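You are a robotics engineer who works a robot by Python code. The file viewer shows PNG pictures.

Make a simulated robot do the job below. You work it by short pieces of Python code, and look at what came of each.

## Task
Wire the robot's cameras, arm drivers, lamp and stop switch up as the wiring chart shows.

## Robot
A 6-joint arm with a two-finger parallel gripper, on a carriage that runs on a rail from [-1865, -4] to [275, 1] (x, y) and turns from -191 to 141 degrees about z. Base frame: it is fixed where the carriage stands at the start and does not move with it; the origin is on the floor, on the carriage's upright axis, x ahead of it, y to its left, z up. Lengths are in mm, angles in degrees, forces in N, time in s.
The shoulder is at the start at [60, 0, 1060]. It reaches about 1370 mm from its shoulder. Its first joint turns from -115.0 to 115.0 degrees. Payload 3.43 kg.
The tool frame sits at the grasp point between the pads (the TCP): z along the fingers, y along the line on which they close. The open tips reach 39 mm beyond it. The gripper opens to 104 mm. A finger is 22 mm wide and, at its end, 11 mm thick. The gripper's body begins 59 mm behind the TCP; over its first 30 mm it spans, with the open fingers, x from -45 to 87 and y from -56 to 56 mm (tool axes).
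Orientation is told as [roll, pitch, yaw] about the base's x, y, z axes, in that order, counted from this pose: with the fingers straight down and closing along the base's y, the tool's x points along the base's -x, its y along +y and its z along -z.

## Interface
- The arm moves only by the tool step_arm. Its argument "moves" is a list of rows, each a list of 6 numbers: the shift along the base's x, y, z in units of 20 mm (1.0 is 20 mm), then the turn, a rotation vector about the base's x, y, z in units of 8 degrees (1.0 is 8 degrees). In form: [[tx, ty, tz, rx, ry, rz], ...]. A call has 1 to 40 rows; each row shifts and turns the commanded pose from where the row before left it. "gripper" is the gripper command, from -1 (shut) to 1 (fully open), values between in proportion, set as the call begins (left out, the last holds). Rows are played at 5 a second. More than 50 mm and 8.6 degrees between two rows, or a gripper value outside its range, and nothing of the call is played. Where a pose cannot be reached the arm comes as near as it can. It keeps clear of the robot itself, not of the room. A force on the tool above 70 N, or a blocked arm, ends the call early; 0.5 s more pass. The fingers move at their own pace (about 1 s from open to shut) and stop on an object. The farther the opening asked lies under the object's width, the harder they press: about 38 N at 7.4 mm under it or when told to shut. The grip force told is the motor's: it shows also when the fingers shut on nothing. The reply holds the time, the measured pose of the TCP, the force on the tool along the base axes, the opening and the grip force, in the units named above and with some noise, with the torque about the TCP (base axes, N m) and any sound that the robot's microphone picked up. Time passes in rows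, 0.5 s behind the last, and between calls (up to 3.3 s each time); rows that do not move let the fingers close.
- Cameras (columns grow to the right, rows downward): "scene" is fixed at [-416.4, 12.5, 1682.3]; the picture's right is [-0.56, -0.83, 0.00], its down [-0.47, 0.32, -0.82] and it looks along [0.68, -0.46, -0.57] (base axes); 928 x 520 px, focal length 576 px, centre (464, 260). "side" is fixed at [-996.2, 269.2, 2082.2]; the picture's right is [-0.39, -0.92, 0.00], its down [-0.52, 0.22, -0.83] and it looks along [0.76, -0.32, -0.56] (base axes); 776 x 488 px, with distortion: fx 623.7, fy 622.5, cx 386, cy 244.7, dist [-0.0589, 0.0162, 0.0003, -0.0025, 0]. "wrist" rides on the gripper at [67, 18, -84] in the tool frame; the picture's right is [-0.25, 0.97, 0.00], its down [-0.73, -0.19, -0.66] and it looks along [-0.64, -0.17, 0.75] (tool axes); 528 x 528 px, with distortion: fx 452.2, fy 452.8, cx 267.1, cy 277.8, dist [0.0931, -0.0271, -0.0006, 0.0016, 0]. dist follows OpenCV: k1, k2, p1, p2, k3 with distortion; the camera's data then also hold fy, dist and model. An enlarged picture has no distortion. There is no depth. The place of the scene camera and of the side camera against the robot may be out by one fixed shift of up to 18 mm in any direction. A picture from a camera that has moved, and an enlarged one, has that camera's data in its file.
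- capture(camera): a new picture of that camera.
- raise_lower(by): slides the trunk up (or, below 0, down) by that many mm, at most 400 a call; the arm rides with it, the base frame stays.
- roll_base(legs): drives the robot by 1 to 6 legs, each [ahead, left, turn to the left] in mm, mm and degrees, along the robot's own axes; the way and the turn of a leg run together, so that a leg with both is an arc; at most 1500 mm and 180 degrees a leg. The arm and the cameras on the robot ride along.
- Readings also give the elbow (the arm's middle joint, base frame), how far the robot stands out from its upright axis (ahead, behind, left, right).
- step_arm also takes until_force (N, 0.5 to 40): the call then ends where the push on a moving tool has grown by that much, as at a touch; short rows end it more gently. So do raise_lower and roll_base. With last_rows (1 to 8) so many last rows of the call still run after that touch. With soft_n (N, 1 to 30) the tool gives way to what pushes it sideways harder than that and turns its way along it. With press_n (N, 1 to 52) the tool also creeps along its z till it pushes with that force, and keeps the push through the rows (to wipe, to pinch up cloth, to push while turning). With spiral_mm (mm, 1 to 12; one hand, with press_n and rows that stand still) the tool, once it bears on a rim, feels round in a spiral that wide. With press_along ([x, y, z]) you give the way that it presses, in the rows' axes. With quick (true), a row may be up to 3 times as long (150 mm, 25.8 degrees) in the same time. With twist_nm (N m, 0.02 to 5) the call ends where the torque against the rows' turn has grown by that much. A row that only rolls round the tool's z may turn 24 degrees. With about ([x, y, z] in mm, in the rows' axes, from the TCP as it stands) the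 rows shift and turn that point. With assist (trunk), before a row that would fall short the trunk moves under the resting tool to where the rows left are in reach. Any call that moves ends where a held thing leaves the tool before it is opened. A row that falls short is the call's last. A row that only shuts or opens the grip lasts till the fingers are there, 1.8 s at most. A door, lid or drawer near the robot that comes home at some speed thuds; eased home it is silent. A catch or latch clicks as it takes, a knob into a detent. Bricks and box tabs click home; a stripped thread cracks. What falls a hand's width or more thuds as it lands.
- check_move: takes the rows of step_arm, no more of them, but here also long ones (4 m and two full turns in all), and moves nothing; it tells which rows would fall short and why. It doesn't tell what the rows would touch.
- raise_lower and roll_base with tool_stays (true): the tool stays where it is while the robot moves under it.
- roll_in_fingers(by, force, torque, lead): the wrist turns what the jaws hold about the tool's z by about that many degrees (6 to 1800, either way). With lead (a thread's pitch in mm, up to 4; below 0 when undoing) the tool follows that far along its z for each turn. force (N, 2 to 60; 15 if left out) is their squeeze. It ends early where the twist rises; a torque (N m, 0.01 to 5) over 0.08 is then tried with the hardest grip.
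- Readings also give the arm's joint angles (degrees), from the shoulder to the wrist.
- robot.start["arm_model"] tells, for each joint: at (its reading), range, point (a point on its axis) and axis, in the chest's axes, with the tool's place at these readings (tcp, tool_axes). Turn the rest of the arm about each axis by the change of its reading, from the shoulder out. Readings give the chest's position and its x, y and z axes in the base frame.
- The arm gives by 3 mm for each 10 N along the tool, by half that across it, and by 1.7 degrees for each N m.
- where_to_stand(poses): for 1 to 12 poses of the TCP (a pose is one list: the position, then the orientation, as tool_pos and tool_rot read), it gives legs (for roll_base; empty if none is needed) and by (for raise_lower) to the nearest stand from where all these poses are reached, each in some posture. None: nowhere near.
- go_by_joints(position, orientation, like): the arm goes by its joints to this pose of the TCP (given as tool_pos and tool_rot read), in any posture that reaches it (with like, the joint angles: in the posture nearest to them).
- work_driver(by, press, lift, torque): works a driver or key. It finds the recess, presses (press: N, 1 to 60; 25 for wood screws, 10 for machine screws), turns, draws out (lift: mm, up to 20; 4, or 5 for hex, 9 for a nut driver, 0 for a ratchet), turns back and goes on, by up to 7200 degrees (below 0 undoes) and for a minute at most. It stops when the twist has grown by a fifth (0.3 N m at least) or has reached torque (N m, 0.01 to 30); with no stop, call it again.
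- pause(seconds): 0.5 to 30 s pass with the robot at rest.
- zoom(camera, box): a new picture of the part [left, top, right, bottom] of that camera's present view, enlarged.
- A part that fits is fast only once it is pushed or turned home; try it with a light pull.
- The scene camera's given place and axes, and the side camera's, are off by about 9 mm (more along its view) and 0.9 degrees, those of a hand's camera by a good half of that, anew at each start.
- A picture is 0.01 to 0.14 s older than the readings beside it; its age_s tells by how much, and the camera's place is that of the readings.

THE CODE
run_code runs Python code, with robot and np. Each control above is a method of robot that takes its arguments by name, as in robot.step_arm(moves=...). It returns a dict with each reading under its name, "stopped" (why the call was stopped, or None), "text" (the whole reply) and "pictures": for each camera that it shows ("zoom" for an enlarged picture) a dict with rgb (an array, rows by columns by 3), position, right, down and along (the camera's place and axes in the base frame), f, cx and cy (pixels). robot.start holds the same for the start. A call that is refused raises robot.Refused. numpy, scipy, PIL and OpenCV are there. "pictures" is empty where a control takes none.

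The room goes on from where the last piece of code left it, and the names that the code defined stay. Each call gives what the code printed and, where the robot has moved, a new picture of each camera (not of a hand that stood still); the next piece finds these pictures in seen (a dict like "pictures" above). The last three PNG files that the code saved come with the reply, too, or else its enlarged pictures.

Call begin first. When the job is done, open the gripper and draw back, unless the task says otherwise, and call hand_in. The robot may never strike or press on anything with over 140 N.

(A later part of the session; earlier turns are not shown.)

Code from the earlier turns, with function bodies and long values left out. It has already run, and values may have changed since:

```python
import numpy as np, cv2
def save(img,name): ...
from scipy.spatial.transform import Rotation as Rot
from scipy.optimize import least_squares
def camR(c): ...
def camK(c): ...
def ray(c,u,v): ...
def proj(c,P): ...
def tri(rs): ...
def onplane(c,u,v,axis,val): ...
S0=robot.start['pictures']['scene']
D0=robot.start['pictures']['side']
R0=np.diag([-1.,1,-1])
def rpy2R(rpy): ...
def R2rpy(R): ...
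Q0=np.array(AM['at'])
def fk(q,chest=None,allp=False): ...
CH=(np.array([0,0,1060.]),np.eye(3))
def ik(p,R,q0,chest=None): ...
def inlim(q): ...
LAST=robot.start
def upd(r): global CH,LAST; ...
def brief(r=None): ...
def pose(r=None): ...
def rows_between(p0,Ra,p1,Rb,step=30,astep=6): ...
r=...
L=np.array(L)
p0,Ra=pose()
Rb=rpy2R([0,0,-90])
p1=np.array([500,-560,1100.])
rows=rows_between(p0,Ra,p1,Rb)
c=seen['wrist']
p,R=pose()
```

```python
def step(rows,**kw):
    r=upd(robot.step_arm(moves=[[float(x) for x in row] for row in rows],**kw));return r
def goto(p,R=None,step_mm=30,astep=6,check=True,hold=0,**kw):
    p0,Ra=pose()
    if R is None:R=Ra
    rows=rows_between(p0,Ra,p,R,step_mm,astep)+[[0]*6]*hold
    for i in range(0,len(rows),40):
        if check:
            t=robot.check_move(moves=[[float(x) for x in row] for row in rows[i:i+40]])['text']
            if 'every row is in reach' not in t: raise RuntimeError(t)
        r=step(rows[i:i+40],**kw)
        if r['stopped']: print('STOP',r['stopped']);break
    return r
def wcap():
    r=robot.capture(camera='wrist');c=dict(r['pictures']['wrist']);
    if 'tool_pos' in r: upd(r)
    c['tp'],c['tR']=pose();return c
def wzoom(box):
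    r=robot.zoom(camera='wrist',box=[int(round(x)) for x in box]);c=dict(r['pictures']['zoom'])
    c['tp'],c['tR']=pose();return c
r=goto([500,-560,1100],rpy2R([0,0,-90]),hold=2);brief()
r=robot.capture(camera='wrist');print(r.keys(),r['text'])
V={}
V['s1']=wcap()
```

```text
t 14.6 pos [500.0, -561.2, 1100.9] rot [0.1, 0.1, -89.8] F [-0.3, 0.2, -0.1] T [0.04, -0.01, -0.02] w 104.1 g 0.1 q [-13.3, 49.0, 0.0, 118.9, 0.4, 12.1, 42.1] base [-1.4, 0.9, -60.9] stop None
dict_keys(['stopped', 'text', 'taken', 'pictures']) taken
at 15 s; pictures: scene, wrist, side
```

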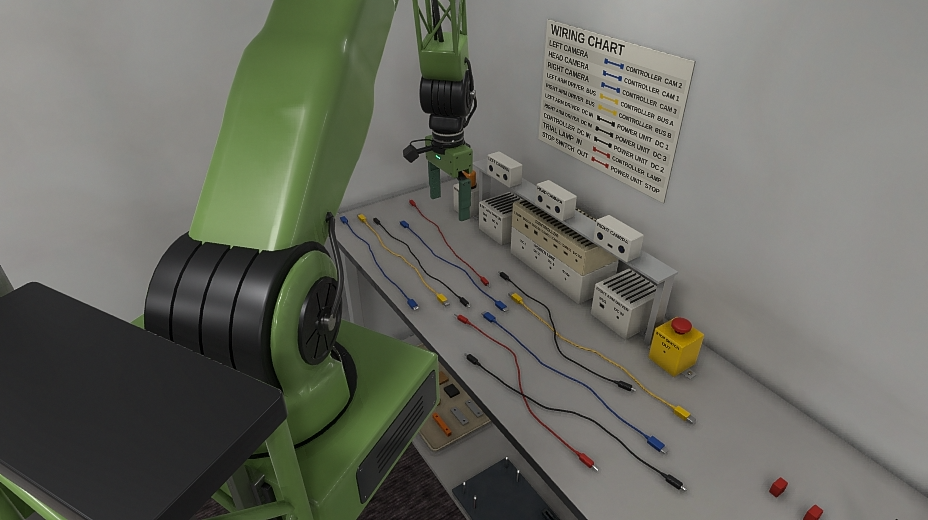

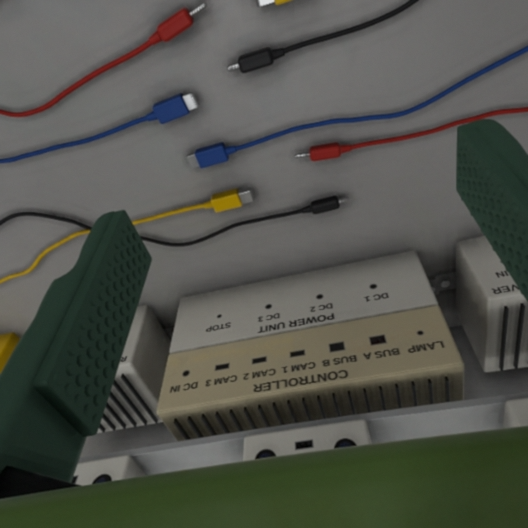

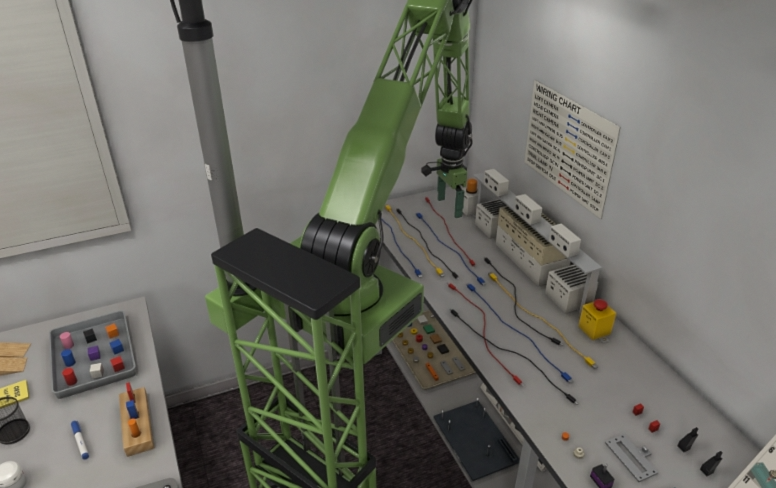

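```python
def fz(cam,box):
    return dict(robot.zoom(camera=cam,box=[int(round(x)) for x in box])['pictures']['zoom'])
z=fz('scene',[370,70,530,230]);save(z['rgb'],'z1.png');GZ=z
z=wzoom([140,60,350,240]);save(z['rgb'][::-1,::-1],'z2.png');print(z['rgb'].shape,z['f'],z['cx'],z['cy'])
z=wzoom([210,290,420,470]);save(z['rgb'][::-1,::-1],'z3.png')
for k,p,q in [('r1R',(325,152),(484,281)),('b2R',(212,155),(502,306)),('k2L',(325,204),(504,276)),('y2L',(227,202),(516,298)),('b3L',(170,108),(489,317)),('r2L',(176,25),(463,319))]:
    print(k,tri([ray(V['s1'],*p),ray(S0,*q)]))
```

```text
(528, 528, 3) 1143.5 319.4 580.9
r1R (array([ 521.37, -678.98,  810.19]), [1.3588871526686805, 1.3588871526686883])
b2R (array([ 422.82, -660.72,  803.68]), [0.32472334289636035, 0.32472334289648236])
k2L (array([ 512.38, -733.94,  807.87]), [0.03966648302786701, 0.03966648302761249])
y2L (array([ 422.97, -704.64,  809.89]), [2.018120930622441, 2.0181209306222563])
b3L (array([ 404.38, -610.61,  806.95]), [1.9148423442344686, 1.9148423442342022])
r2L (array([ 432.19, -556.65,  806.59]), [2.133451018394551, 2.1334510183944233])
at 15 s; pictures: z1.png, z2.png, z3.png
```

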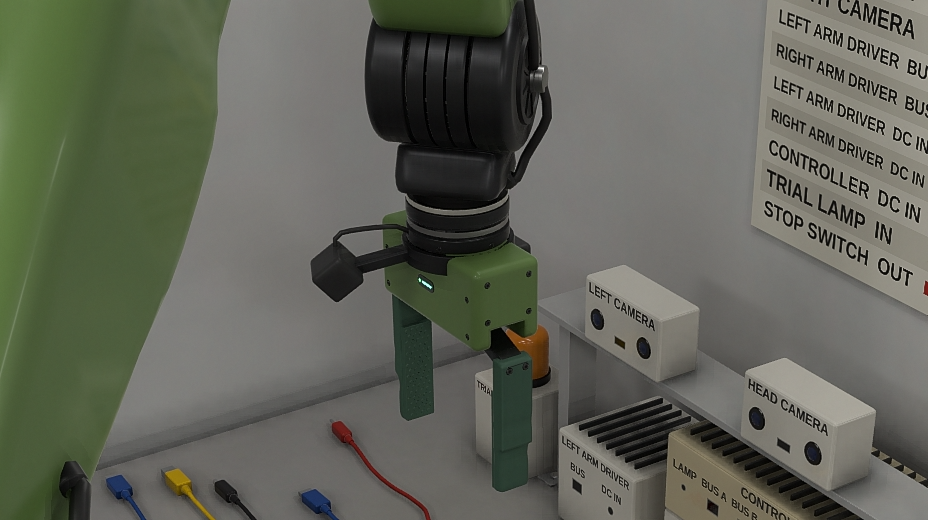

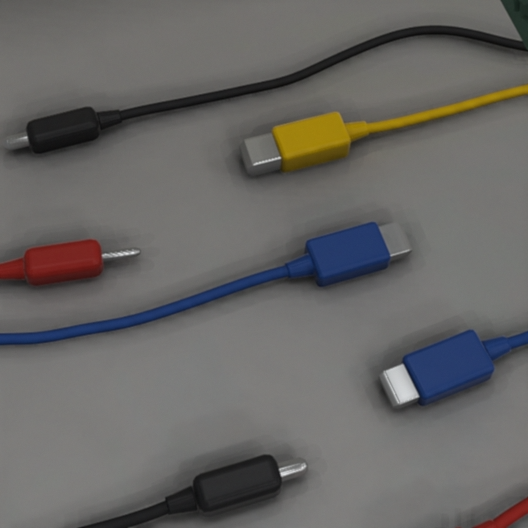

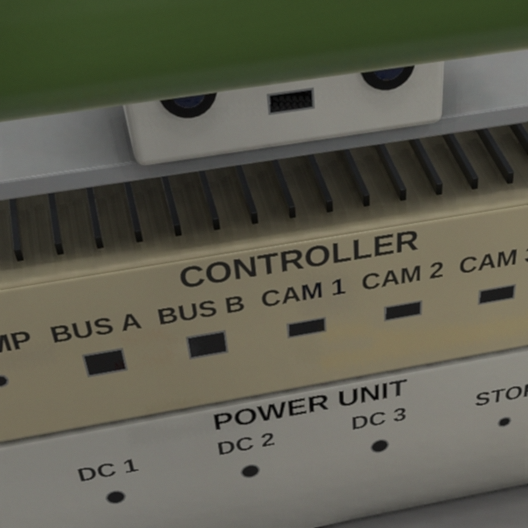

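```python
def gripR(yaw,tilt=30,roll=0):
    # yaw: heading (deg) of the plug's axis; roll about that axis
    return Rot.from_euler('z',yaw,degrees=True).as_matrix()@Rot.from_euler('x',roll,degrees=True).as_matrix()@Rot.from_euler('y',-tilt,degrees=True).as_matrix()@R0
p1=np.array([450,-620,990.]);Rb=gripR(-90)
q,e=ik(p1,Rb,[-5,60,0,115,45,-30,0]);print(q,e)
r=upd(robot.go_by_joints(position=list(p1),orientation=[float(x) for x in R2rpy(Rb)],like=[float(x) for x in q]));brief()
r=upd(robot.pause(seconds=0.5));brief()
V['s2']=wcap()
```

```text
[-13.01  60.34   0.   125.14  36.82 -34.24   6.56] 1.4300254845448134e-13
t 16.9 pos [449.9, -620.1, 990.6] rot [0.0, -29.9, -89.7] F [-0.4, -0.7, 0.5] T [0.0, -0.04, 0.02] w 104.1 g 0.1 q [-13.0, 60.3, 0.0, 125.3, 36.4, -34.3, 6.6] base [-1.4, 0.9, -60.9] stop None
t 17.4 pos [450.3, -619.8, 990.6] rot [0.0, -29.9, -89.7] F [0.3, -0.6, -0.3] T [0.0, 0.0, 0.0] w 104.1 g 0.0 q [-13.0, 60.3, 0.0, 125.3, 36.5, -34.3, 6.6] base [-1.4, 0.9, -60.9] stop None
at 17 s; pictures: scene, wrist, side
```

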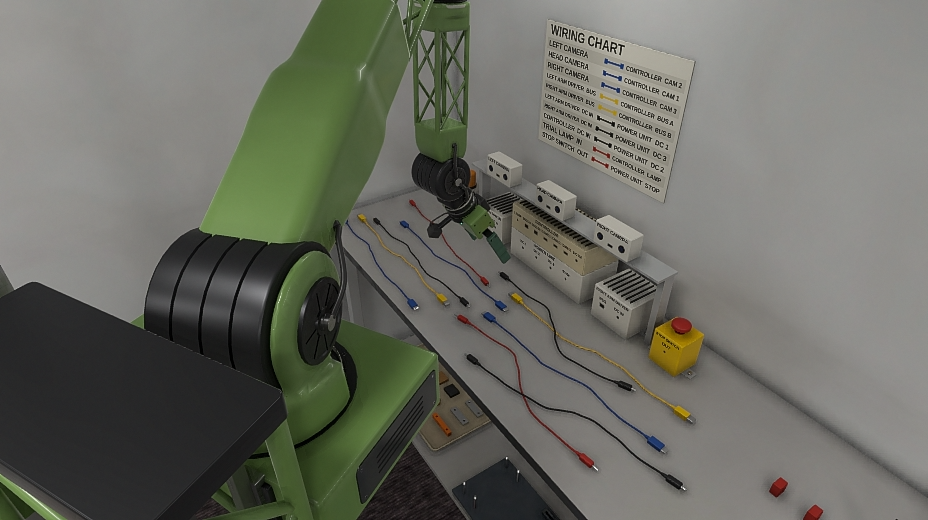

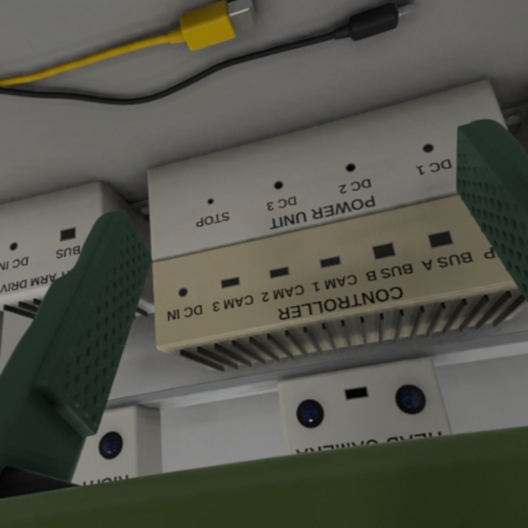

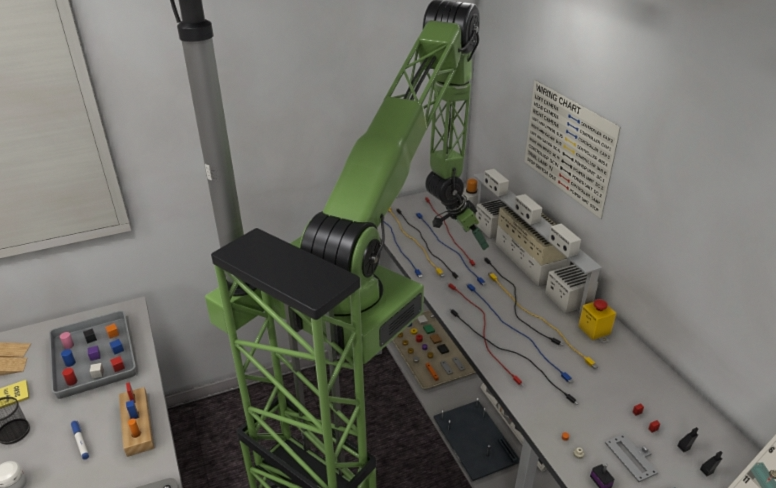

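```python
m1={'DC1':(373,286),'DC2':(319,297),'DC3':(268,306),'STOP':(219,316),'CDC':(186,373),'CAM3':(222,367),'CAM2':(259,360),'CAM1':(297,353),'BUSB':(337,346),'BUSA':(377,340),'HEAD':(304,444)}
m2={'DC1':(428,148),'DC2':(350,167),'DC3':(278,185),'STOP':(210,201),'CDC':(183,292),'CAM3':(230,282),'CAM2':(279,272),'CAM1':(330,261),'BUSB':(384,250),'BUSA':(441,238),'HEAD':(357,393)}
SK={}
for k in m1:
    SK[k],e=tri([ray(V['s1'],*m1[k]),ray(V['s2'],*m2[k])]);print(k,SK[k],np.round(e,2))
CAL=[V['s1'],V['s2']]
poses=[([450,-690,930],gripR(-90)),([480,-680,900],gripR(-100,35)),([400,-690,930],gripR(-70,25)),([450,-690,950],gripR(-90,30,25)),([440,-680,950],gripR(-90,30,-25)),([440,-700,960],gripR(-90,10,0)),([510,-700,940],gripR(-115,30,0))]
for p,R in poses:
    goto(p,R,hold=2);upd(robot.pause(seconds=0.5));brief();CAL.append(wcap())
def mosaic(ims,n=3):
    ims=list(ims)
    while len(ims)%n: ims.append(np.zeros_like(ims[0]))
    return np.vstack([np.hstack(ims[i:i+n]) for i in range(0,len(ims),n)])
save(mosaic([c['rgb'][::-1,::-1] for c in CAL]),'z1.png')
```

```text
DC1 [ 541.59 -809.97  853.02] [1.2 1.2]
DC2 [ 488.2  -811.5   852.57] [0.76 0.76]
DC3 [ 435.78 -808.16  855.43] [0.96 0.96]
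STOP [ 382.93 -809.57  855.07] [0.8 0.8]
CDC [ 356.78 -808.97  922.52] [0.69 0.69]
CAM3 [ 391.25 -810.73  921.27] [0.7 0.7]
CAM2 [ 426.97 -809.61  921.37] [0.77 0.77]
CAM1 [ 462.42 -809.51  920.69] [0.77 0.77]
BUSB [ 498.38 -809.47  920.36] [1.02 1.02]
BUSA [ 533.76 -810.39  919.77] [0.42 0.42]
HEAD [ 463.37 -808.28 1007.85] [0.7 0.7]
t 19.3 pos [450.2, -690.3, 929.8] rot [-0.1, -29.8, -90.2] F [0.5, 0.6, 0.3] T [-0.01, 0.02, 0.0] w 104.1 g 0.1 q [-9.0, 65.9, 0.0, 116.2, 36.6, -31.5, 2.3] base [-1.4, 0.9, -60.9] stop None
t 20.7 pos [477.5, -678.7, 900.8] rot [0.4, -35.1, -100.0] F [0.8, -0.3, 0.6] T [0.02, 0.01, 0.02] w 104.1 g 0.0 q [-13.6, 69.4, 0.0, 113.0, 49.9, -36.7, 3.6] base [-1.4, 0.9, -60.9] stop None
t 23.0 pos [403.4, -689.5, 928.0] rot [-0.3, -25.3, -70.1] F [-0.4, 0.1, -0.4] T [-0.01, 0.01, 0.03] w 104.1 g 0.1 q [-2.4, 65.2, 0.0, 120.1, 10.6, -30.6, 1.7] base [-1.4, 0.9, -60.9] stop None
t 25.2 pos [449.3, -691.8, 950.8] rot [28.3, -26.9, -103.4] F [0.5, -1.1, -0.3] T [0.0, 0.0, 0.0] w 104.1 g 0.1 q [-3.2, 65.4, 0.0, 122.1, -3.4, -45.8, 42.3] base [-1.4, 0.9, -60.9] stop None
t 28.0 pos [440.1, -679.9, 949.8] rot [-28.6, -27.3, -76.5] F [-0.5, 0.1, 0.1] T [-0.02, -0.01, -0.02] w 104.1 g 0.0 q [-14.0, 66.0, 0.0, 111.6, 82.6, -38.3, -46.5] base [-1.4, 0.9, -60.9] stop None
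t 30.4 pos [440.8, -700.7, 960.6] rot [0.1, -10.0, -89.6] F [-0.3, -0.2, 0.0] T [-0.03, -0.02, -0.03] w 104.1 g 0.0 q [-4.5, 61.9, 0.0, 110.7, 77.9, -5.5, -44.7] base [-1.4, 0.9, -60.9] stop None
t 32.5 pos [508.3, -700.3, 940.0] rot [0.5, -30.0, -115.3] F [-0.3, -0.4, 0.3] T [-0.01, 0.0, 0.01] w 104.1 g 0.1 q [-14.2, 66.1, 0.0, 106.0, 82.1, -27.9, -15.3] base [-1.4, 0.9, -60.9] stop None
at 33 s; pictures: scene, wrist, side, z1.png
```

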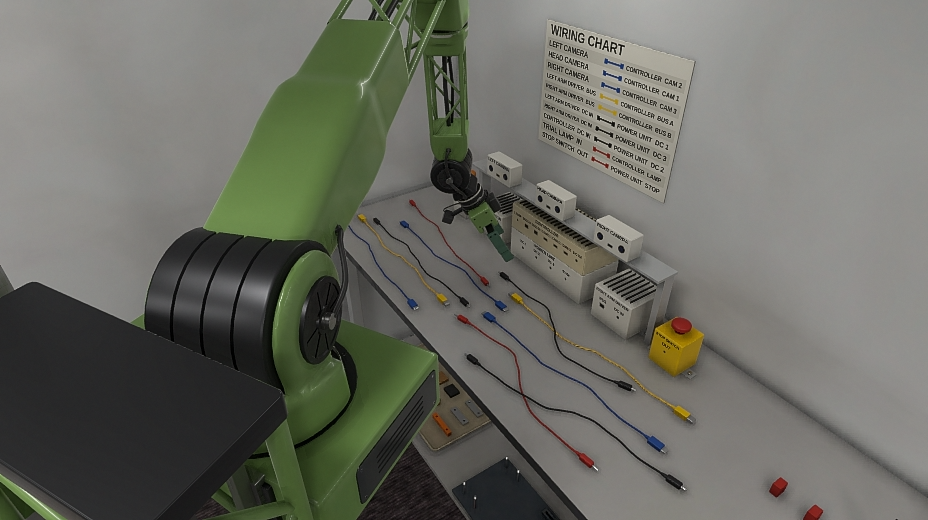

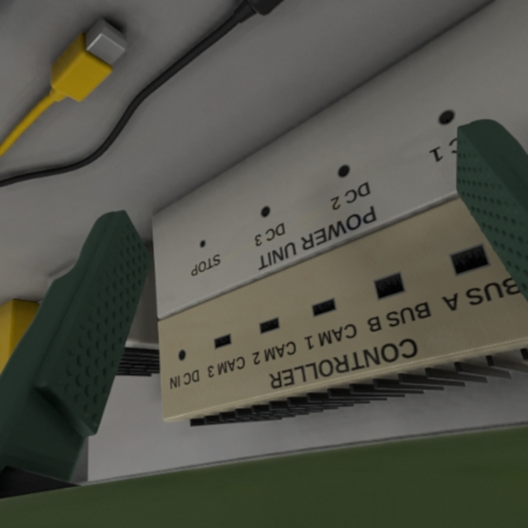

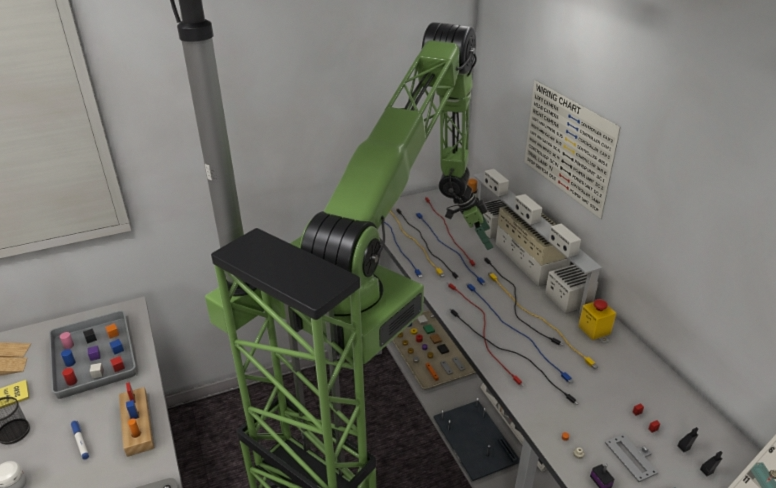

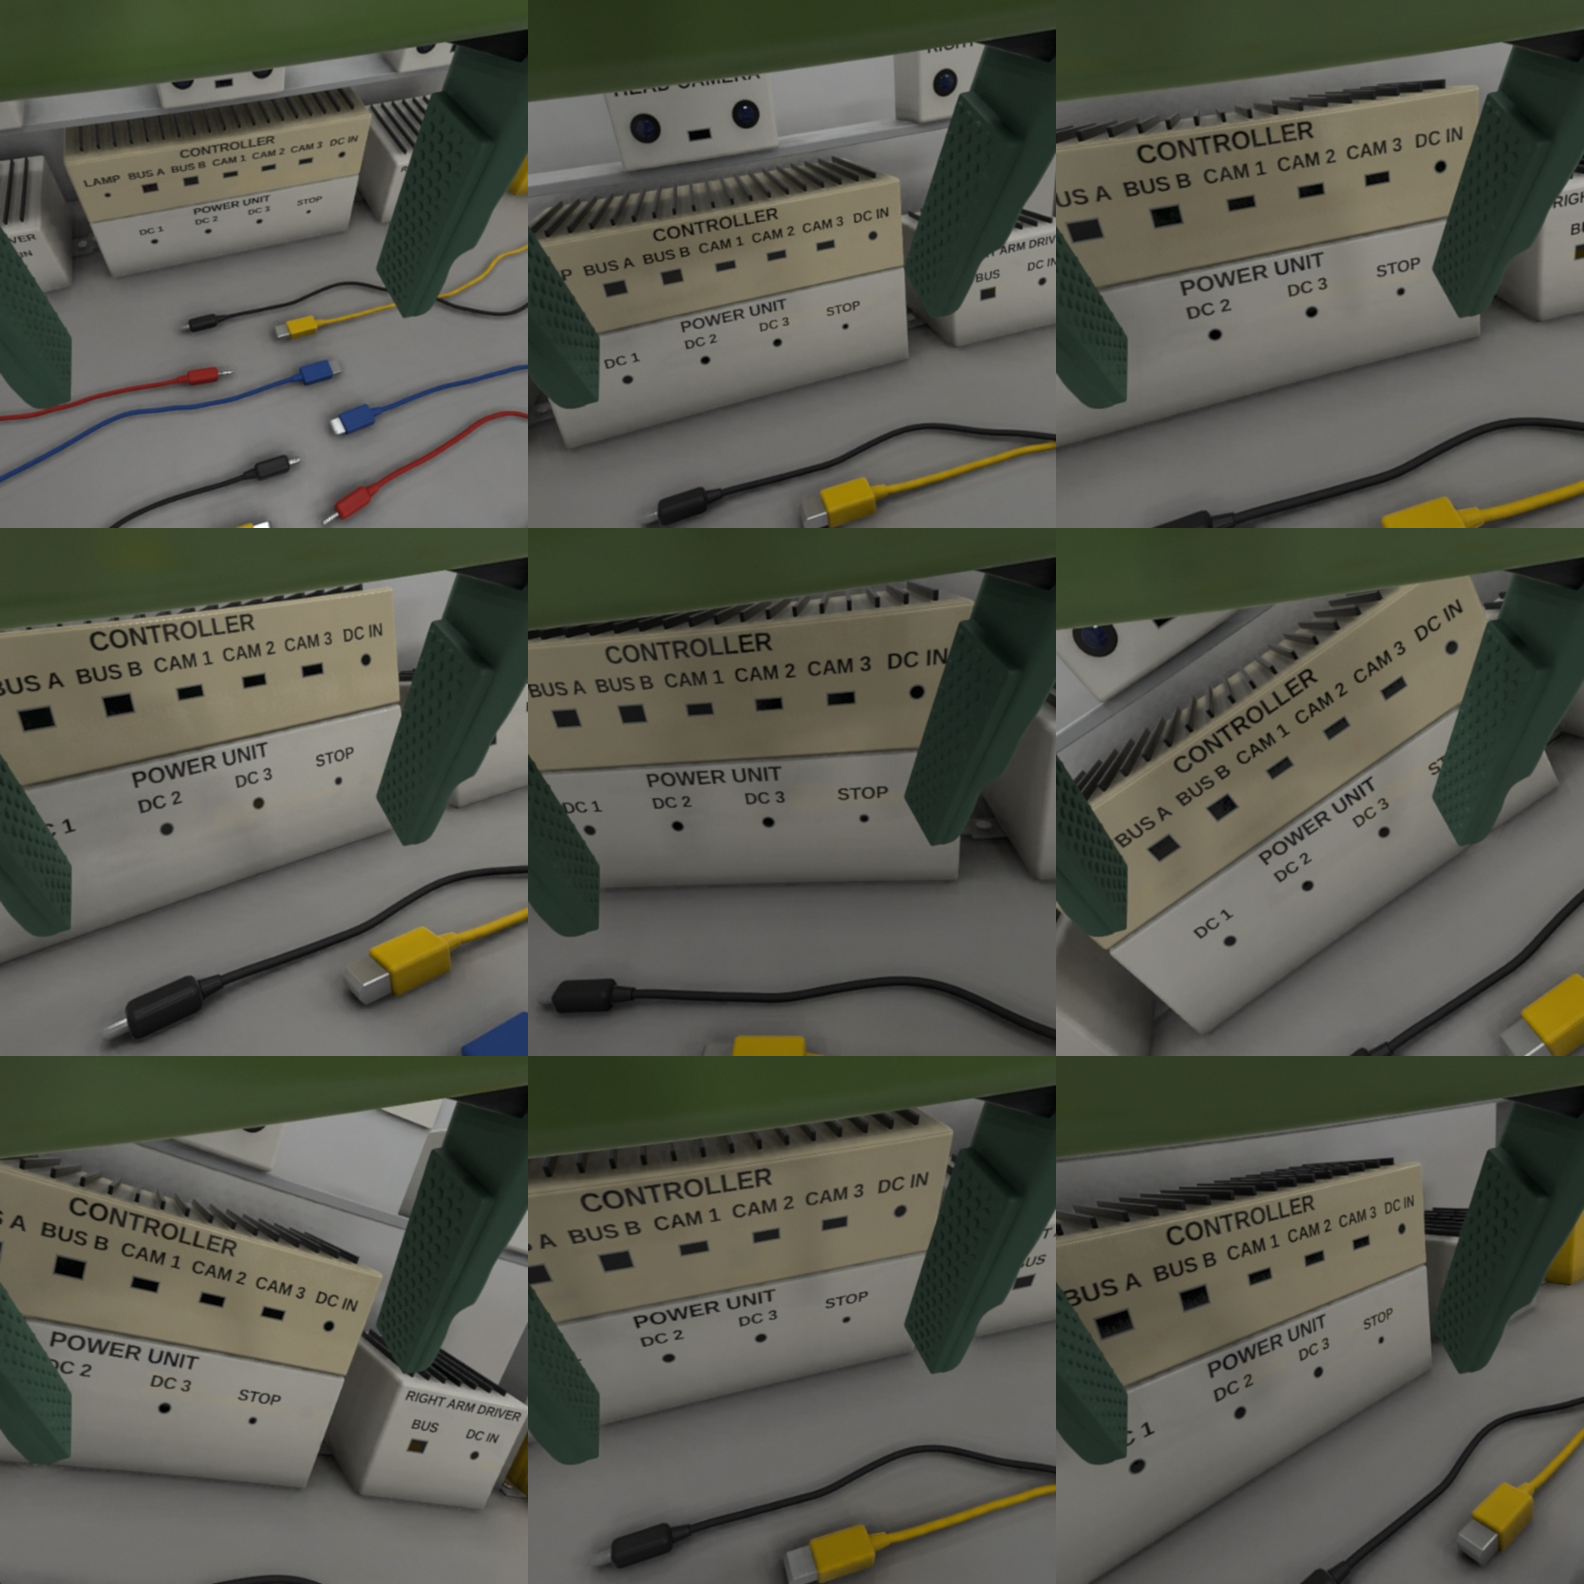

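```python
def blob(c,uv,rad,amin=4,amax=1e9,search=None):
    g=c['rgb'].astype(float).mean(2);H,W=g.shape
    u,v=int(round(uv[0])),int(round(uv[1]));r=int(rad)
    if u-r<0 or v-r<0 or u+r>=W or v+r>=H: return None
    w=g[v-r:v+r+1,u-r:u+r+1];bg=np.percentile(w,70);lo=w.min()
    if bg-lo<25: return None
    m=(w<lo+0.55*(bg-lo)).astype(np.uint8)
    n,lab,st,cen=cv2.connectedComponentsWithStats(m)
    best=None
    for i in range(1,n):
        x,y,ww,hh,a=st[i]
        if x==0 or y==0 or x+ww==2*r+1 or y+hh==2*r+1 or a<amin or a>amax: continue
        d=np.hypot(*(cen[i]-r))
        if best is None or d<best[0]: best=(d,i)
    if best is None or (search and best[0]>search): return None
    mm=cv2.dilate((lab==best[1]).astype(np.uint8),np.ones((3,3)))>0
    wt=np.clip((bg-w)/(0.6*(bg-lo)),0,1)*mm
    yy,xx=np.mgrid[:2*r+1,:2*r+1]
    return np.array([(wt*xx).sum()/wt.sum()+u-r,(wt*yy).sum()/wt.sum()+v-r])
OBS=[]
for i,c in enumerate(CAL):
    for k,P in SK.items():
        uv=proj(c,P);d=np.linalg.norm(P-c['position']);s=452/d
        b=blob(c,uv,14*s,amin=4*s*s,search=4.5*s)
        if b is not None: OBS.append((i,k,b))
print(len(OBS))
for c in CAL: print(c['tR'].T@(c['position']-c['tp']))
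names=list(SK)
def corr(c,x):
    Rc=camR(c);d=dict(c)
    d['position']=np.array(c['position'])+Rc.T@x[:3]
    Rn=Rot.from_rotvec(np.radians(x[3:6])).as_matrix()@Rc
    U,_,Vt=np.linalg.svd(Rn);Rn=U@Vt
    d['right'],d['down'],d['along']=Rn
    return d
def res(x):
    cs=[corr(c,x[:6]) for c in CAL];P=x[6:].reshape(-1,3)
    return np.concatenate([proj(cs[i],P[names.index(k)])-b for i,k,b in OBS])
x0=np.r_[np.zeros(6),np.array([SK[k] for k in names]).ravel()]
s=least_squares(res,x0,loss='soft_l1',f_scale=0.5)
print(s.x[:6],np.sqrt(np.mean(res(x0)**2)),np.sqrt(np.mean(s.fun**2)))
for k,P in zip(names,s.x[6:].reshape(-1,3)):print(k,P)
e=s.fun.reshape(-1,2)
for i in range(len(CAL)):
    ee=np.array([e[j] for j,o in enumerate(OBS) if o[0]==i]);print(i,len(ee),ee.mean(0),ee.std(0))
HE=s.x[:6].copy()
c=corr(CAL[2],HE);print(c['tR'].T@(c['position']-c['tp']))
```

```text
68
[ 67.09  17.28 -82.75]
[ 67.53  18.22 -82.78]
[ 67.71  16.71 -82.14]
[ 68.43  18.38 -82.44]
[ 67.25  15.82 -83.2 ]
[ 66.92  17.51 -83.77]
[ 68.96  16.09 -82.76]
[ 68.69  16.42 -83.16]
[ 66.88  16.93 -83.16]
[ -5.61  -0.07 -11.3   -0.65   0.43   0.25] 3.467869520170976 1.2763790248264986
DC1 [ 537.76 -802.7   849.51]
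DC2 [ 482.4  -807.41  846.05]
DC3 [ 427.57 -807.4   846.73]
STOP [ 372.69 -807.42  847.13]
CDC [ 345.34 -808.11  917.32]
CAM3 [ 382.17 -807.95  916.98]
CAM2 [ 418.92 -807.95  916.59]
CAM1 [ 455.75 -807.84  916.18]
BUSB [ 492.56 -807.85  915.93]
BUSA [ 529.41 -807.66  915.67]
HEAD [ 458.22 -807.85 1006.19]
0 11 [ 0.16 -0.13] [0.5  0.27]
1 11 [0.14 0.15] [0.97 0.26]
2 8 [ 0.24 -0.64] [0.19 0.2 ]
3 9 [-1.07  0.32] [3.87 0.2 ]
4 3 [0.07 1.24] [0.14 0.47]
5 9 [-0.01  0.74] [0.43 2.09]
code13:46: RuntimeWarning: Mean of empty slice.
  ee=np.array([e[j] for j,o in enumerate(OBS) if o[0]==i]);print(i,len(ee),ee.mean(0),ee.std(0))
numpy/_core/_methods.py:144: RuntimeWarning: invalid value encountered in scalar divide
  ret = ret.dtype.type(ret / rcount)
numpy/_core/_methods.py:222: RuntimeWarning: Degrees of freedom <= 0 for slice
  ret = _var(a, axis=axis, dtype=dtype, out=out, ddof=ddof,
numpy/_core/_methods.py:180: RuntimeWarning: invalid value encountered in divide
  arrmean = um.true_divide(arrmean, div, out=arrmean,
numpy/_core/_methods.py:214: RuntimeWarning: invalid value encountered in scalar divide
  ret = ret.dtype.type(ret / rcount)
6 0 nan nan
7 8 [-0.34  0.13] [0.27 0.12]
8 9 [-0.03 -0.34] [0.12 0.32]
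[ 76.37  13.19 -90.6 ]
at 33 s; pictures: none, as the robot has not moved
```

```python
for it in range(2):
    SK={k:P for k,P in zip(names,s.x[6:].reshape(-1,3))}
    if it==0: SK['DC1']=np.array([537.3,-807.4,845.5])
    OBS=[]
    for i,c0 in enumerate(CAL):
        c=corr(c0,HE)
        for k,P in SK.items():
            uv=proj(c,P);d=np.linalg.norm(P-c['position']);sc=452/d
            b=blob(c,uv,12*sc,amin=4*sc*sc,search=2.5*sc)
            if b is not None: OBS.append((i,k,b))
    x0=np.r_[HE,np.array([SK[k] for k in names]).ravel()]
    s=least_squares(res,x0,loss='soft_l1',f_scale=0.5);HE=s.x[:6].copy()
    print(len(OBS),s.x[:6],np.sqrt(np.mean(s.fun**2)))
for k,P in zip(names,s.x[6:].reshape(-1,3)):print(k,P)
e=s.fun.reshape(-1,2)
for i in range(len(CAL)):
    ee=np.array([e[j] for j,o in enumerate(OBS) if o[0]==i]);print(i,len(ee),ee.mean(0),ee.std(0))
for c in CAL:
    print(c['position']-c['tp']-c['tR']@np.array([67,18,-84]), np.degrees(Rot.from_matrix((camR(c)@c['tR'])@(camR(CAL[0])@CAL[0]['tR']).T).as_rotvec()))
c=corr(CAL[2],HE);print(c['tR'].T@(c['position']-c['tp']))
for i in range(3): print(robot.capture(camera='wrist')['pictures']['wrist']['position'])
```

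```text
84 [ -6.24   1.45 -11.09  -0.72   0.46  -0.09] 0.6123811854948178
84 [ -6.24   1.45 -11.09  -0.72   0.46  -0.09] 0.6125984907132747
DC1 [ 536.4  -808.14  846.57]
DC2 [ 481.48 -807.75  847.31]
DC3 [ 426.62 -807.58  847.57]
STOP [ 371.95 -807.25  848.04]
CDC [ 344.53 -807.41  917.88]
CAM3 [ 381.09 -807.61  917.66]
CAM2 [ 417.73 -807.8   917.47]
CAM1 [ 454.44 -807.94  917.3 ]
BUSB [ 491.19 -808.23  917.14]
BUSA [ 527.99 -808.33  916.96]
HEAD [ 455.44 -807.86 1007.32]
0 11 [ 0.11 -0.09] [0.08 0.31]
1 11 [-0.76 -0.09] [0.27 0.1 ]
2 9 [-0.04 -0.91] [0.19 0.15]
3 9 [0.31 0.21] [0.25 0.2 ]
4 10 [-0.22  0.89] [0.23 0.5 ]
5 9 [0.61 0.41] [0.24 0.1 ]
6 7 [1.5 0.5] [0.25 0.1 ]
7 8 [-0.58 -0.53] [0.24 0.22]
8 10 [-0.08 -0.42] [0.19 0.36]
[-0.72  0.08 -1.25] [ 0.  0. -0.]
[ 0.22 -0.15 -1.32] [ 0.02 -0.06 -0.06]
[-1.3  -0.31 -1.97] [ 0.01 -0.05  0.01]
[ 0.43  0.2  -2.1 ] [ 0.03  0.05 -0.01]
[-2.02 -0.85 -0.82] [-0.02 -0.08  0.04]
[-0.37 -0.19 -0.35] [-0.02 -0.1  -0.04]
[-2.59  1.08 -1.05] [-0.03 -0.14 -0.08]
[-1.59  1.5  -1.12] [ 0.01 -0.18 -0.26]
[-1.19 -0.02 -0.68] [-0.16  0.11  0.06]
[ 75.29  12.25 -91.44]
[ 565.5 -617.2  978.7]
[ 565.5 -617.2  978.7]
[ 565.5 -617.2  978.7]
at 33 s; pictures: none, as the robot has not moved
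```

```python
Rct=Rot.from_matrix(np.mean([camR(c)@c['tR'] for c in CAL],0)).as_matrix()
def fromtool(c,a=1):
    d=dict(c);pt=c['tp']+c['tR']@np.array([67.5,17,-83.]);d['position']=a*pt+(1-a)*np.array(c['position'])
    if a>0.75: d['right'],d['down'],d['along']=Rct@c['tR'].T
    return d
CAL0=CAL
for a in (0,0.5,0.7,1):
    CAL=[fromtool(c,a) for c in CAL0]
    s1=least_squares(res,x0);print(a,s1.x[:6],np.sqrt(np.mean(s1.fun**2)))
CAL=CAL0
for u,v,P in [(124,210,None),(151,259,None),(457,127,None),(457,188,None)]:
    for cc in (CAL[2],corr(CAL[2],HE)):
        o,d=ray(cc,u,v);o=cc['tR'].T@(o-cc['tp']);d=cc['tR'].T@d
        y=-52 if u<260 else 52
        print(u,v,o+d*(y-o[1])/d[1],o+d*(39-o[2])/d[2])
z=wzoom([90,190,190,290]);save(z['rgb'],'z1.png');ZA=z
z=wzoom([428,105,528,205]);save(z['rgb'],'z2.png');ZB=z
```

```text
0 [ -6.     1.56 -11.47  -0.7    0.49  -0.2 ] 0.5969990640809568
0.5 [ -6.16   0.54 -11.08  -0.73   0.3   -0.18] 0.832983122204575
0.7 [ -6.23   0.11 -11.    -0.74   0.22  -0.17] 0.9872554984257343
1 [ -6.2   -0.9  -11.57  -0.64   0.14  -0.38] 1.2072814340619173
124 210 [ -2.1  -52.    49.95] [  3.69 -46.3   39.  ]
124 210 [ 12.69 -52.    31.64] [  8.95 -55.84  39.  ]
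151 259 [-23.91 -52.    49.71] [-16.47 -46.42  39.  ]
151 259 [ -7.34 -52.    31.44] [-12.43 -55.95  39.  ]
457 127 [ 6.55 52.   35.29] [ 4.62 53.11 39.  ]
457 127 [ 6.79 52.   44.06] [ 9.35 50.52 39.  ]
457 188 [-11.17  52.    33.88] [-14.65  53.56  39.  ]
457 188 [-13.82  52.    43.15] [-11.07  50.77  39.  ]
at 33 s; pictures: z1.png, z2.png
```

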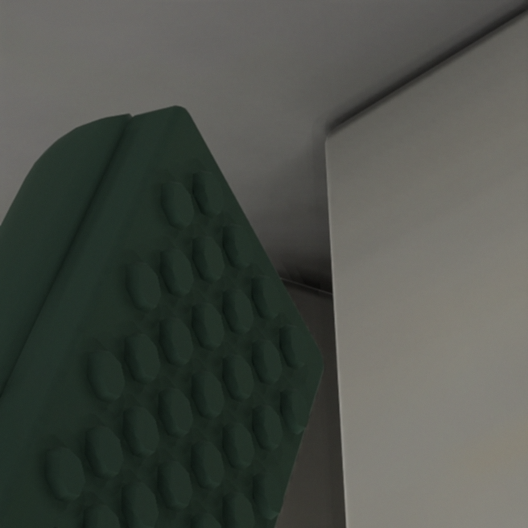

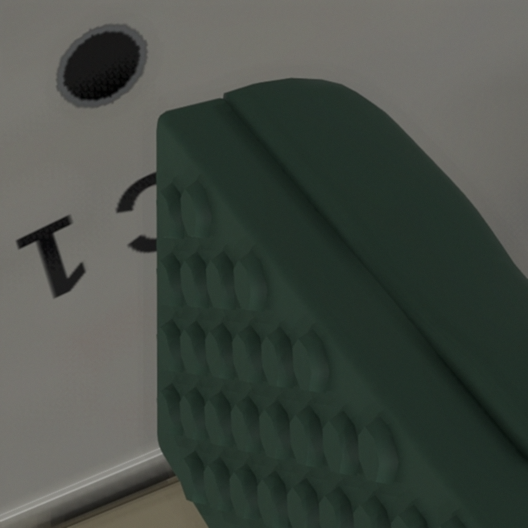

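```python
goto([480,-720,905],gripR(-90,35),hold=2);upd(robot.pause(seconds=0.5));brief()
c=wcap();CAL.append(c);cc=corr(c,HE)
ims=[]
for k in ('BUSA','BUSB','CAM1','DC2'):
    u,v=proj(cc,SK[k]);u=np.clip(u,44,484);z=wzoom([u-44,v-44,u+44,v+44]);im=z['rgb'][::-1,::-1].astype(float)
    ims.append(np.clip(255*(im/160)**0.55,0,255).astype(np.uint8))
save(mosaic(ims,2),'z1.png')
```

```text
t 34.7 pos [480.6, -719.1, 905.6] rot [-0.1, -35.0, -90.1] F [0.5, -0.4, 0.0] T [-0.01, -0.04, 0.01] w 104.1 g 0.0 q [-10.3, 69.0, 0.0, 111.1, 39.9, -35.1, -0.1] base [-1.4, 0.9, -60.9] stop None
at 35 s; pictures: scene, wrist, side, z1.png
```

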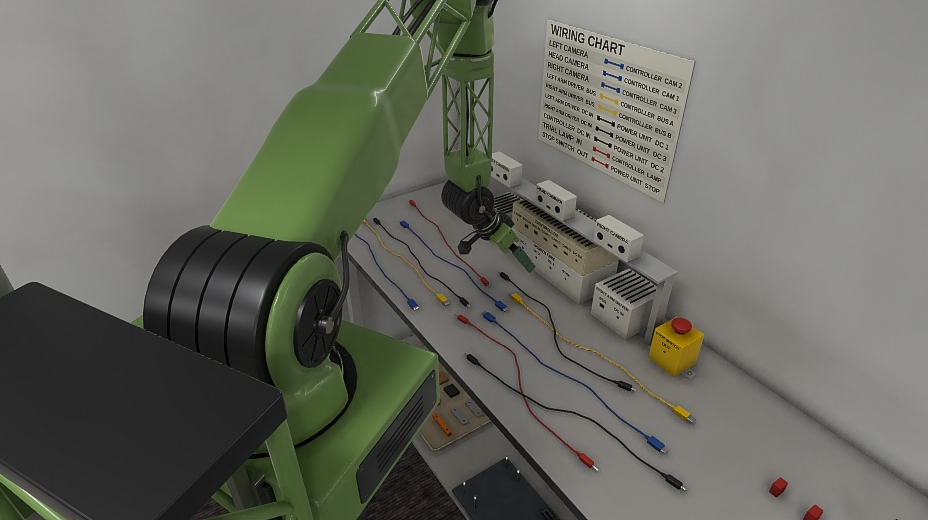

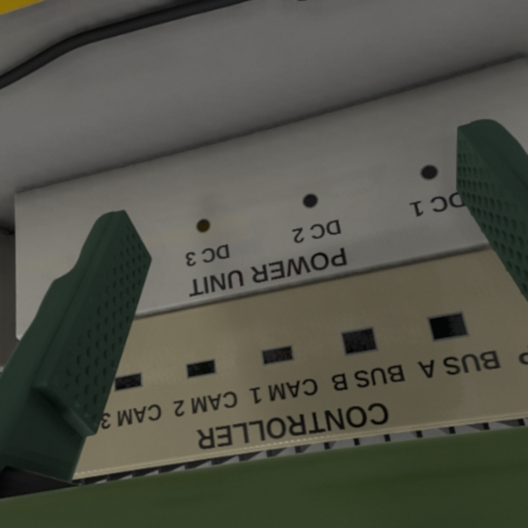

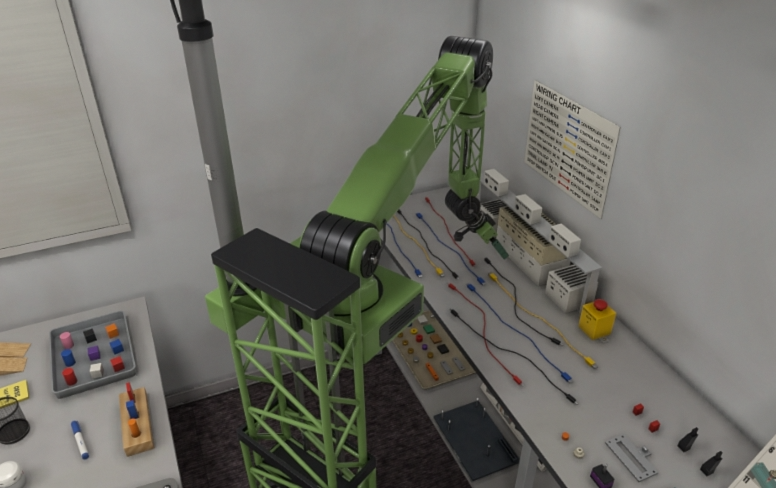

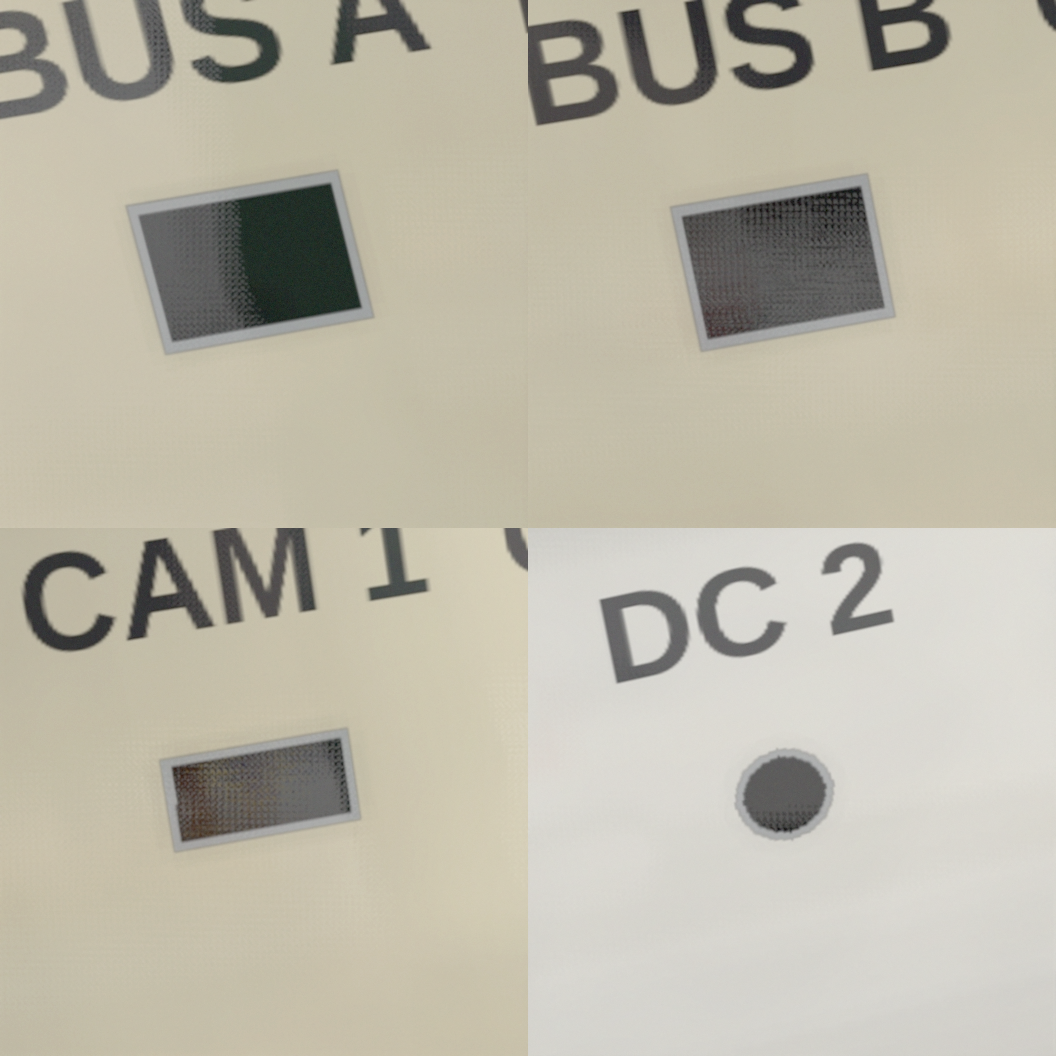

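```python
def gcmd(w): return float(np.clip(w/104.1*2-1,-1,1))
goto([480,-690,905],gripR(-90,30),hold=5,gripper=gcmd(24));upd(robot.pause(seconds=0.5));brief()
ZC=wzoom([215,130,355,270]);save(cv2.resize(np.clip(255*(ZC['rgb']/140.)**0.7,0,255).astype(np.uint8),None,fx=2,fy=2,interpolation=cv2.INTER_CUBIC),'z1.png')
```

```text
t 36.4 pos [480.1, -689.8, 904.8] rot [-0.3, -30.0, -89.9] F [-0.2, 0.2, -0.1] T [-0.01, -0.01, 0.0] w 23.5 g 0.0 q [-10.9, 68.1, 0.0, 112.8, 39.8, -30.7, 0.7] base [-1.4, 0.9, -60.9] stop None
at 36 s; pictures: scene, wrist, side, z1.png
```

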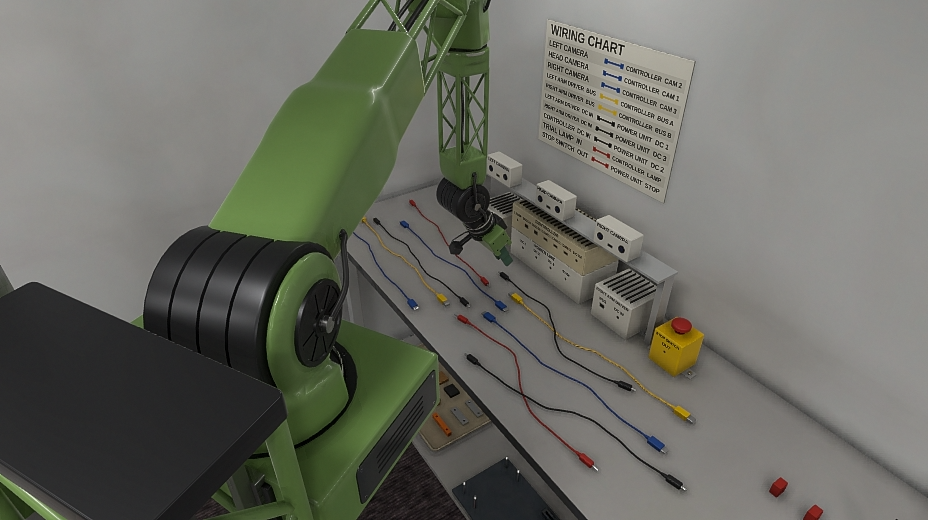

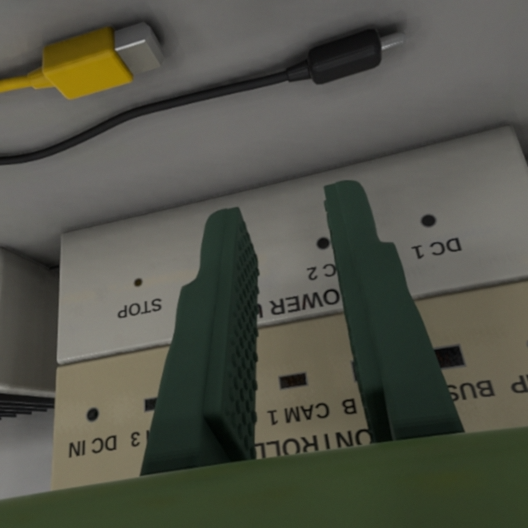

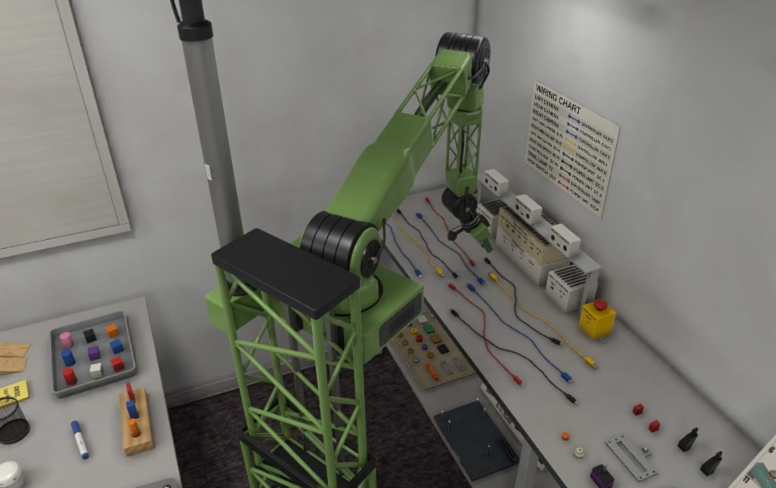

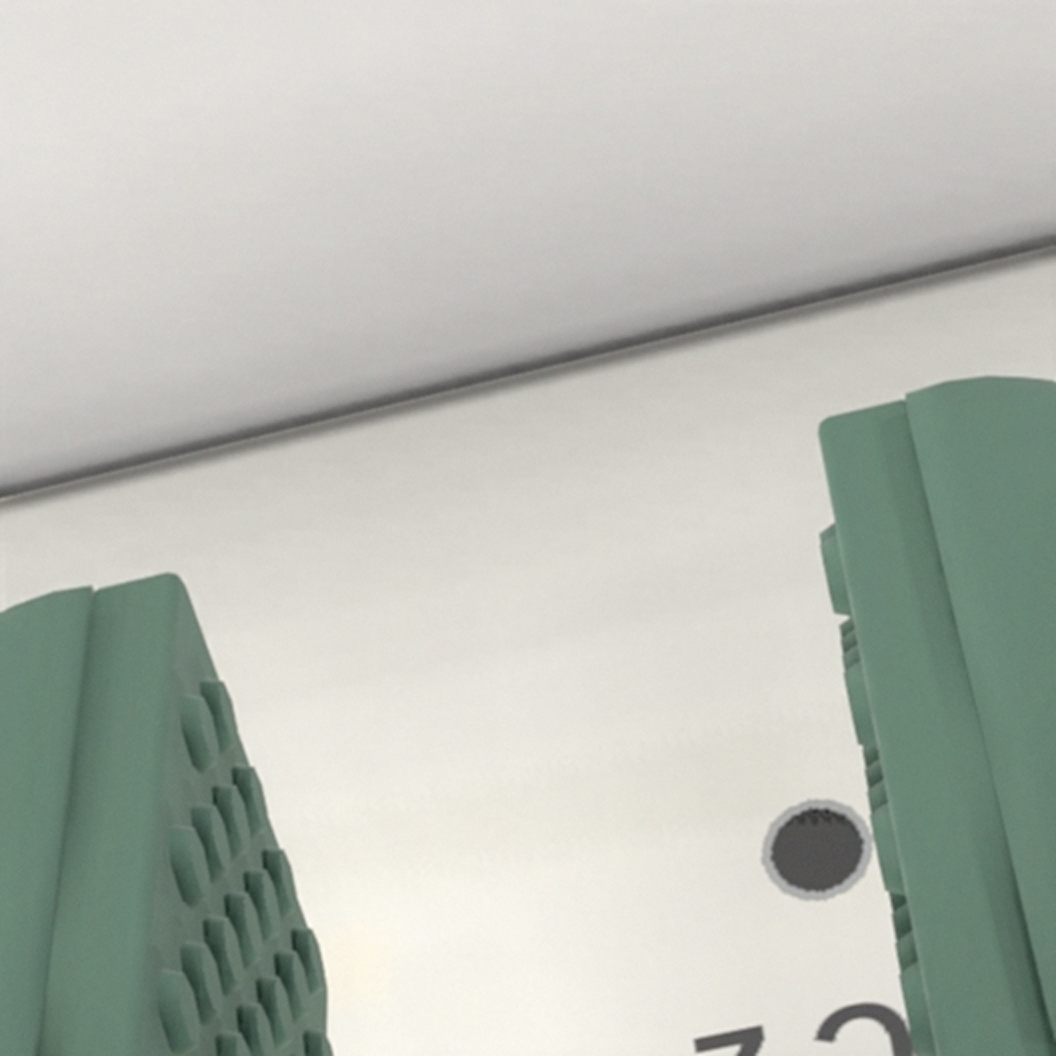

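```python
def tdir(z,u,v):
    cc=corr(z,HE);o,d=ray(cc,u,v);return (RCT.T@(camR(cc)@d))
RCT=Rot.from_rotvec(np.radians(HE[3:6])).as_matrix()@Rct   # cam axes (rows) in tool frame
fo=[(ZA,183,104,1,-52.05),(ZA,325,367,-1,-52.05),(ZB,156,112,1,52.05),(ZB,157,447,-1,52.05),(ZC,90,285.5,1,-11.75),(ZC,408.5,210,1,11.75)]
def fres(x):
    out=[]
    for z,u,v,sx,y in fo:
        P=np.array([sx*x[3],y+np.sign(y)*x[4],38.6]);d=tdir(z,u,v);w=P-x[:3];out+=list(w-d*(w@d))
    return np.array(out)
sf=least_squares(fres,[75,14,-90,10.5,0.5]);print(sf.x,np.abs(sf.fun).max())
PCT=sf.x[:3].copy()
# mean given place in tool
pg=np.mean([c['tR'].T@(c['position']-c['tp']) for c in CAL],0);print(pg, Rct@(PCT-pg), Rct@(PCT-np.array([67,18,-84])),HE)
```

```text
[ 78.4   15.14 -91.06   8.83   1.44] 3.466584113487471
[ 67.82  16.97 -82.97] [ -4.46  -2.04 -12.52] [ -5.66  -3.12 -12.09] [ -6.24   1.45 -11.09  -0.72   0.46  -0.09]
at 36 s; pictures: none, as the robot has not moved
```

```python
def fres(x):
    out=[]
    for z,u,v,sx,y in fo:
        P=np.array([sx*x[3],y+np.sign(y)*x[4],38.6+(x[5] if z is ZC else 0)]);d=tdir(z,u,v);w=P-x[:3];out+=list(w-d*(w@d))
    return np.array(out)
sf=least_squares(fres,[75,14,-90,10.5,0.5,10]);print(sf.x,np.abs(sf.fun).max())
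PCT=sf.x[:3].copy();print(Rct@(PCT-pg))
FZ={}
for w in (44,32,14,0):
    step([[0]*6]*5,gripper=gcmd(w));brief();FZ[LAST['grip_width']]=wzoom([190,130,380,320])
save(mosaic([np.clip(255*(z['rgb']/140.)**0.7,0,255).astype(np.uint8) for z in FZ.values()],2),'z1.png')
z=fz('scene',[440,200,540,290]);save(z['rgb'],'z2.png')
```

```text
[ 76.59  14.56 -91.61  10.79   0.87 -14.8 ] 0.2346016339728294
[ -4.56  -0.25 -11.68]
t 37.8 pos [480.1, -689.8, 904.8] rot [-0.3, -30.0, -89.9] F [-0.2, 0.2, 0.0] T [-0.04, -0.02, -0.02] w 43.5 g 0.0 q [-10.9, 68.1, 0.0, 112.8, 39.8, -30.7, 0.7] base [-1.4, 0.9, -60.9] stop None
t 39.2 pos [480.1, -689.8, 904.8] rot [-0.3, -30.0, -89.9] F [-0.6, 0.2, -0.1] T [0.02, -0.04, 0.01] w 31.8 g 0.0 q [-10.9, 68.1, 0.0, 112.8, 39.8, -30.7, 0.7] base [-1.4, 0.9, -60.9] stop None
t 40.6 pos [480.1, -689.8, 904.8] rot [-0.3, -30.0, -89.9] F [-0.4, -0.2, 0.3] T [0.0, -0.01, -0.01] w 13.7 g 0.1 q [-10.9, 68.1, 0.0, 112.8, 39.8, -30.7, 0.7] base [-1.4, 0.9, -60.9] stop None
t 42.0 pos [480.1, -689.8, 904.8] rot [-0.3, -30.0, -89.9] F [0.2, -1.1, 0.1] T [-0.01, -0.02, -0.02] w 0.0 g 37.3 q [-10.9, 68.1, 0.0, 112.8, 39.8, -30.7, 0.7] base [-1.4, 0.9, -60.9] stop None
at 42 s; pictures: scene, wrist, side, z1.png, z2.png
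```

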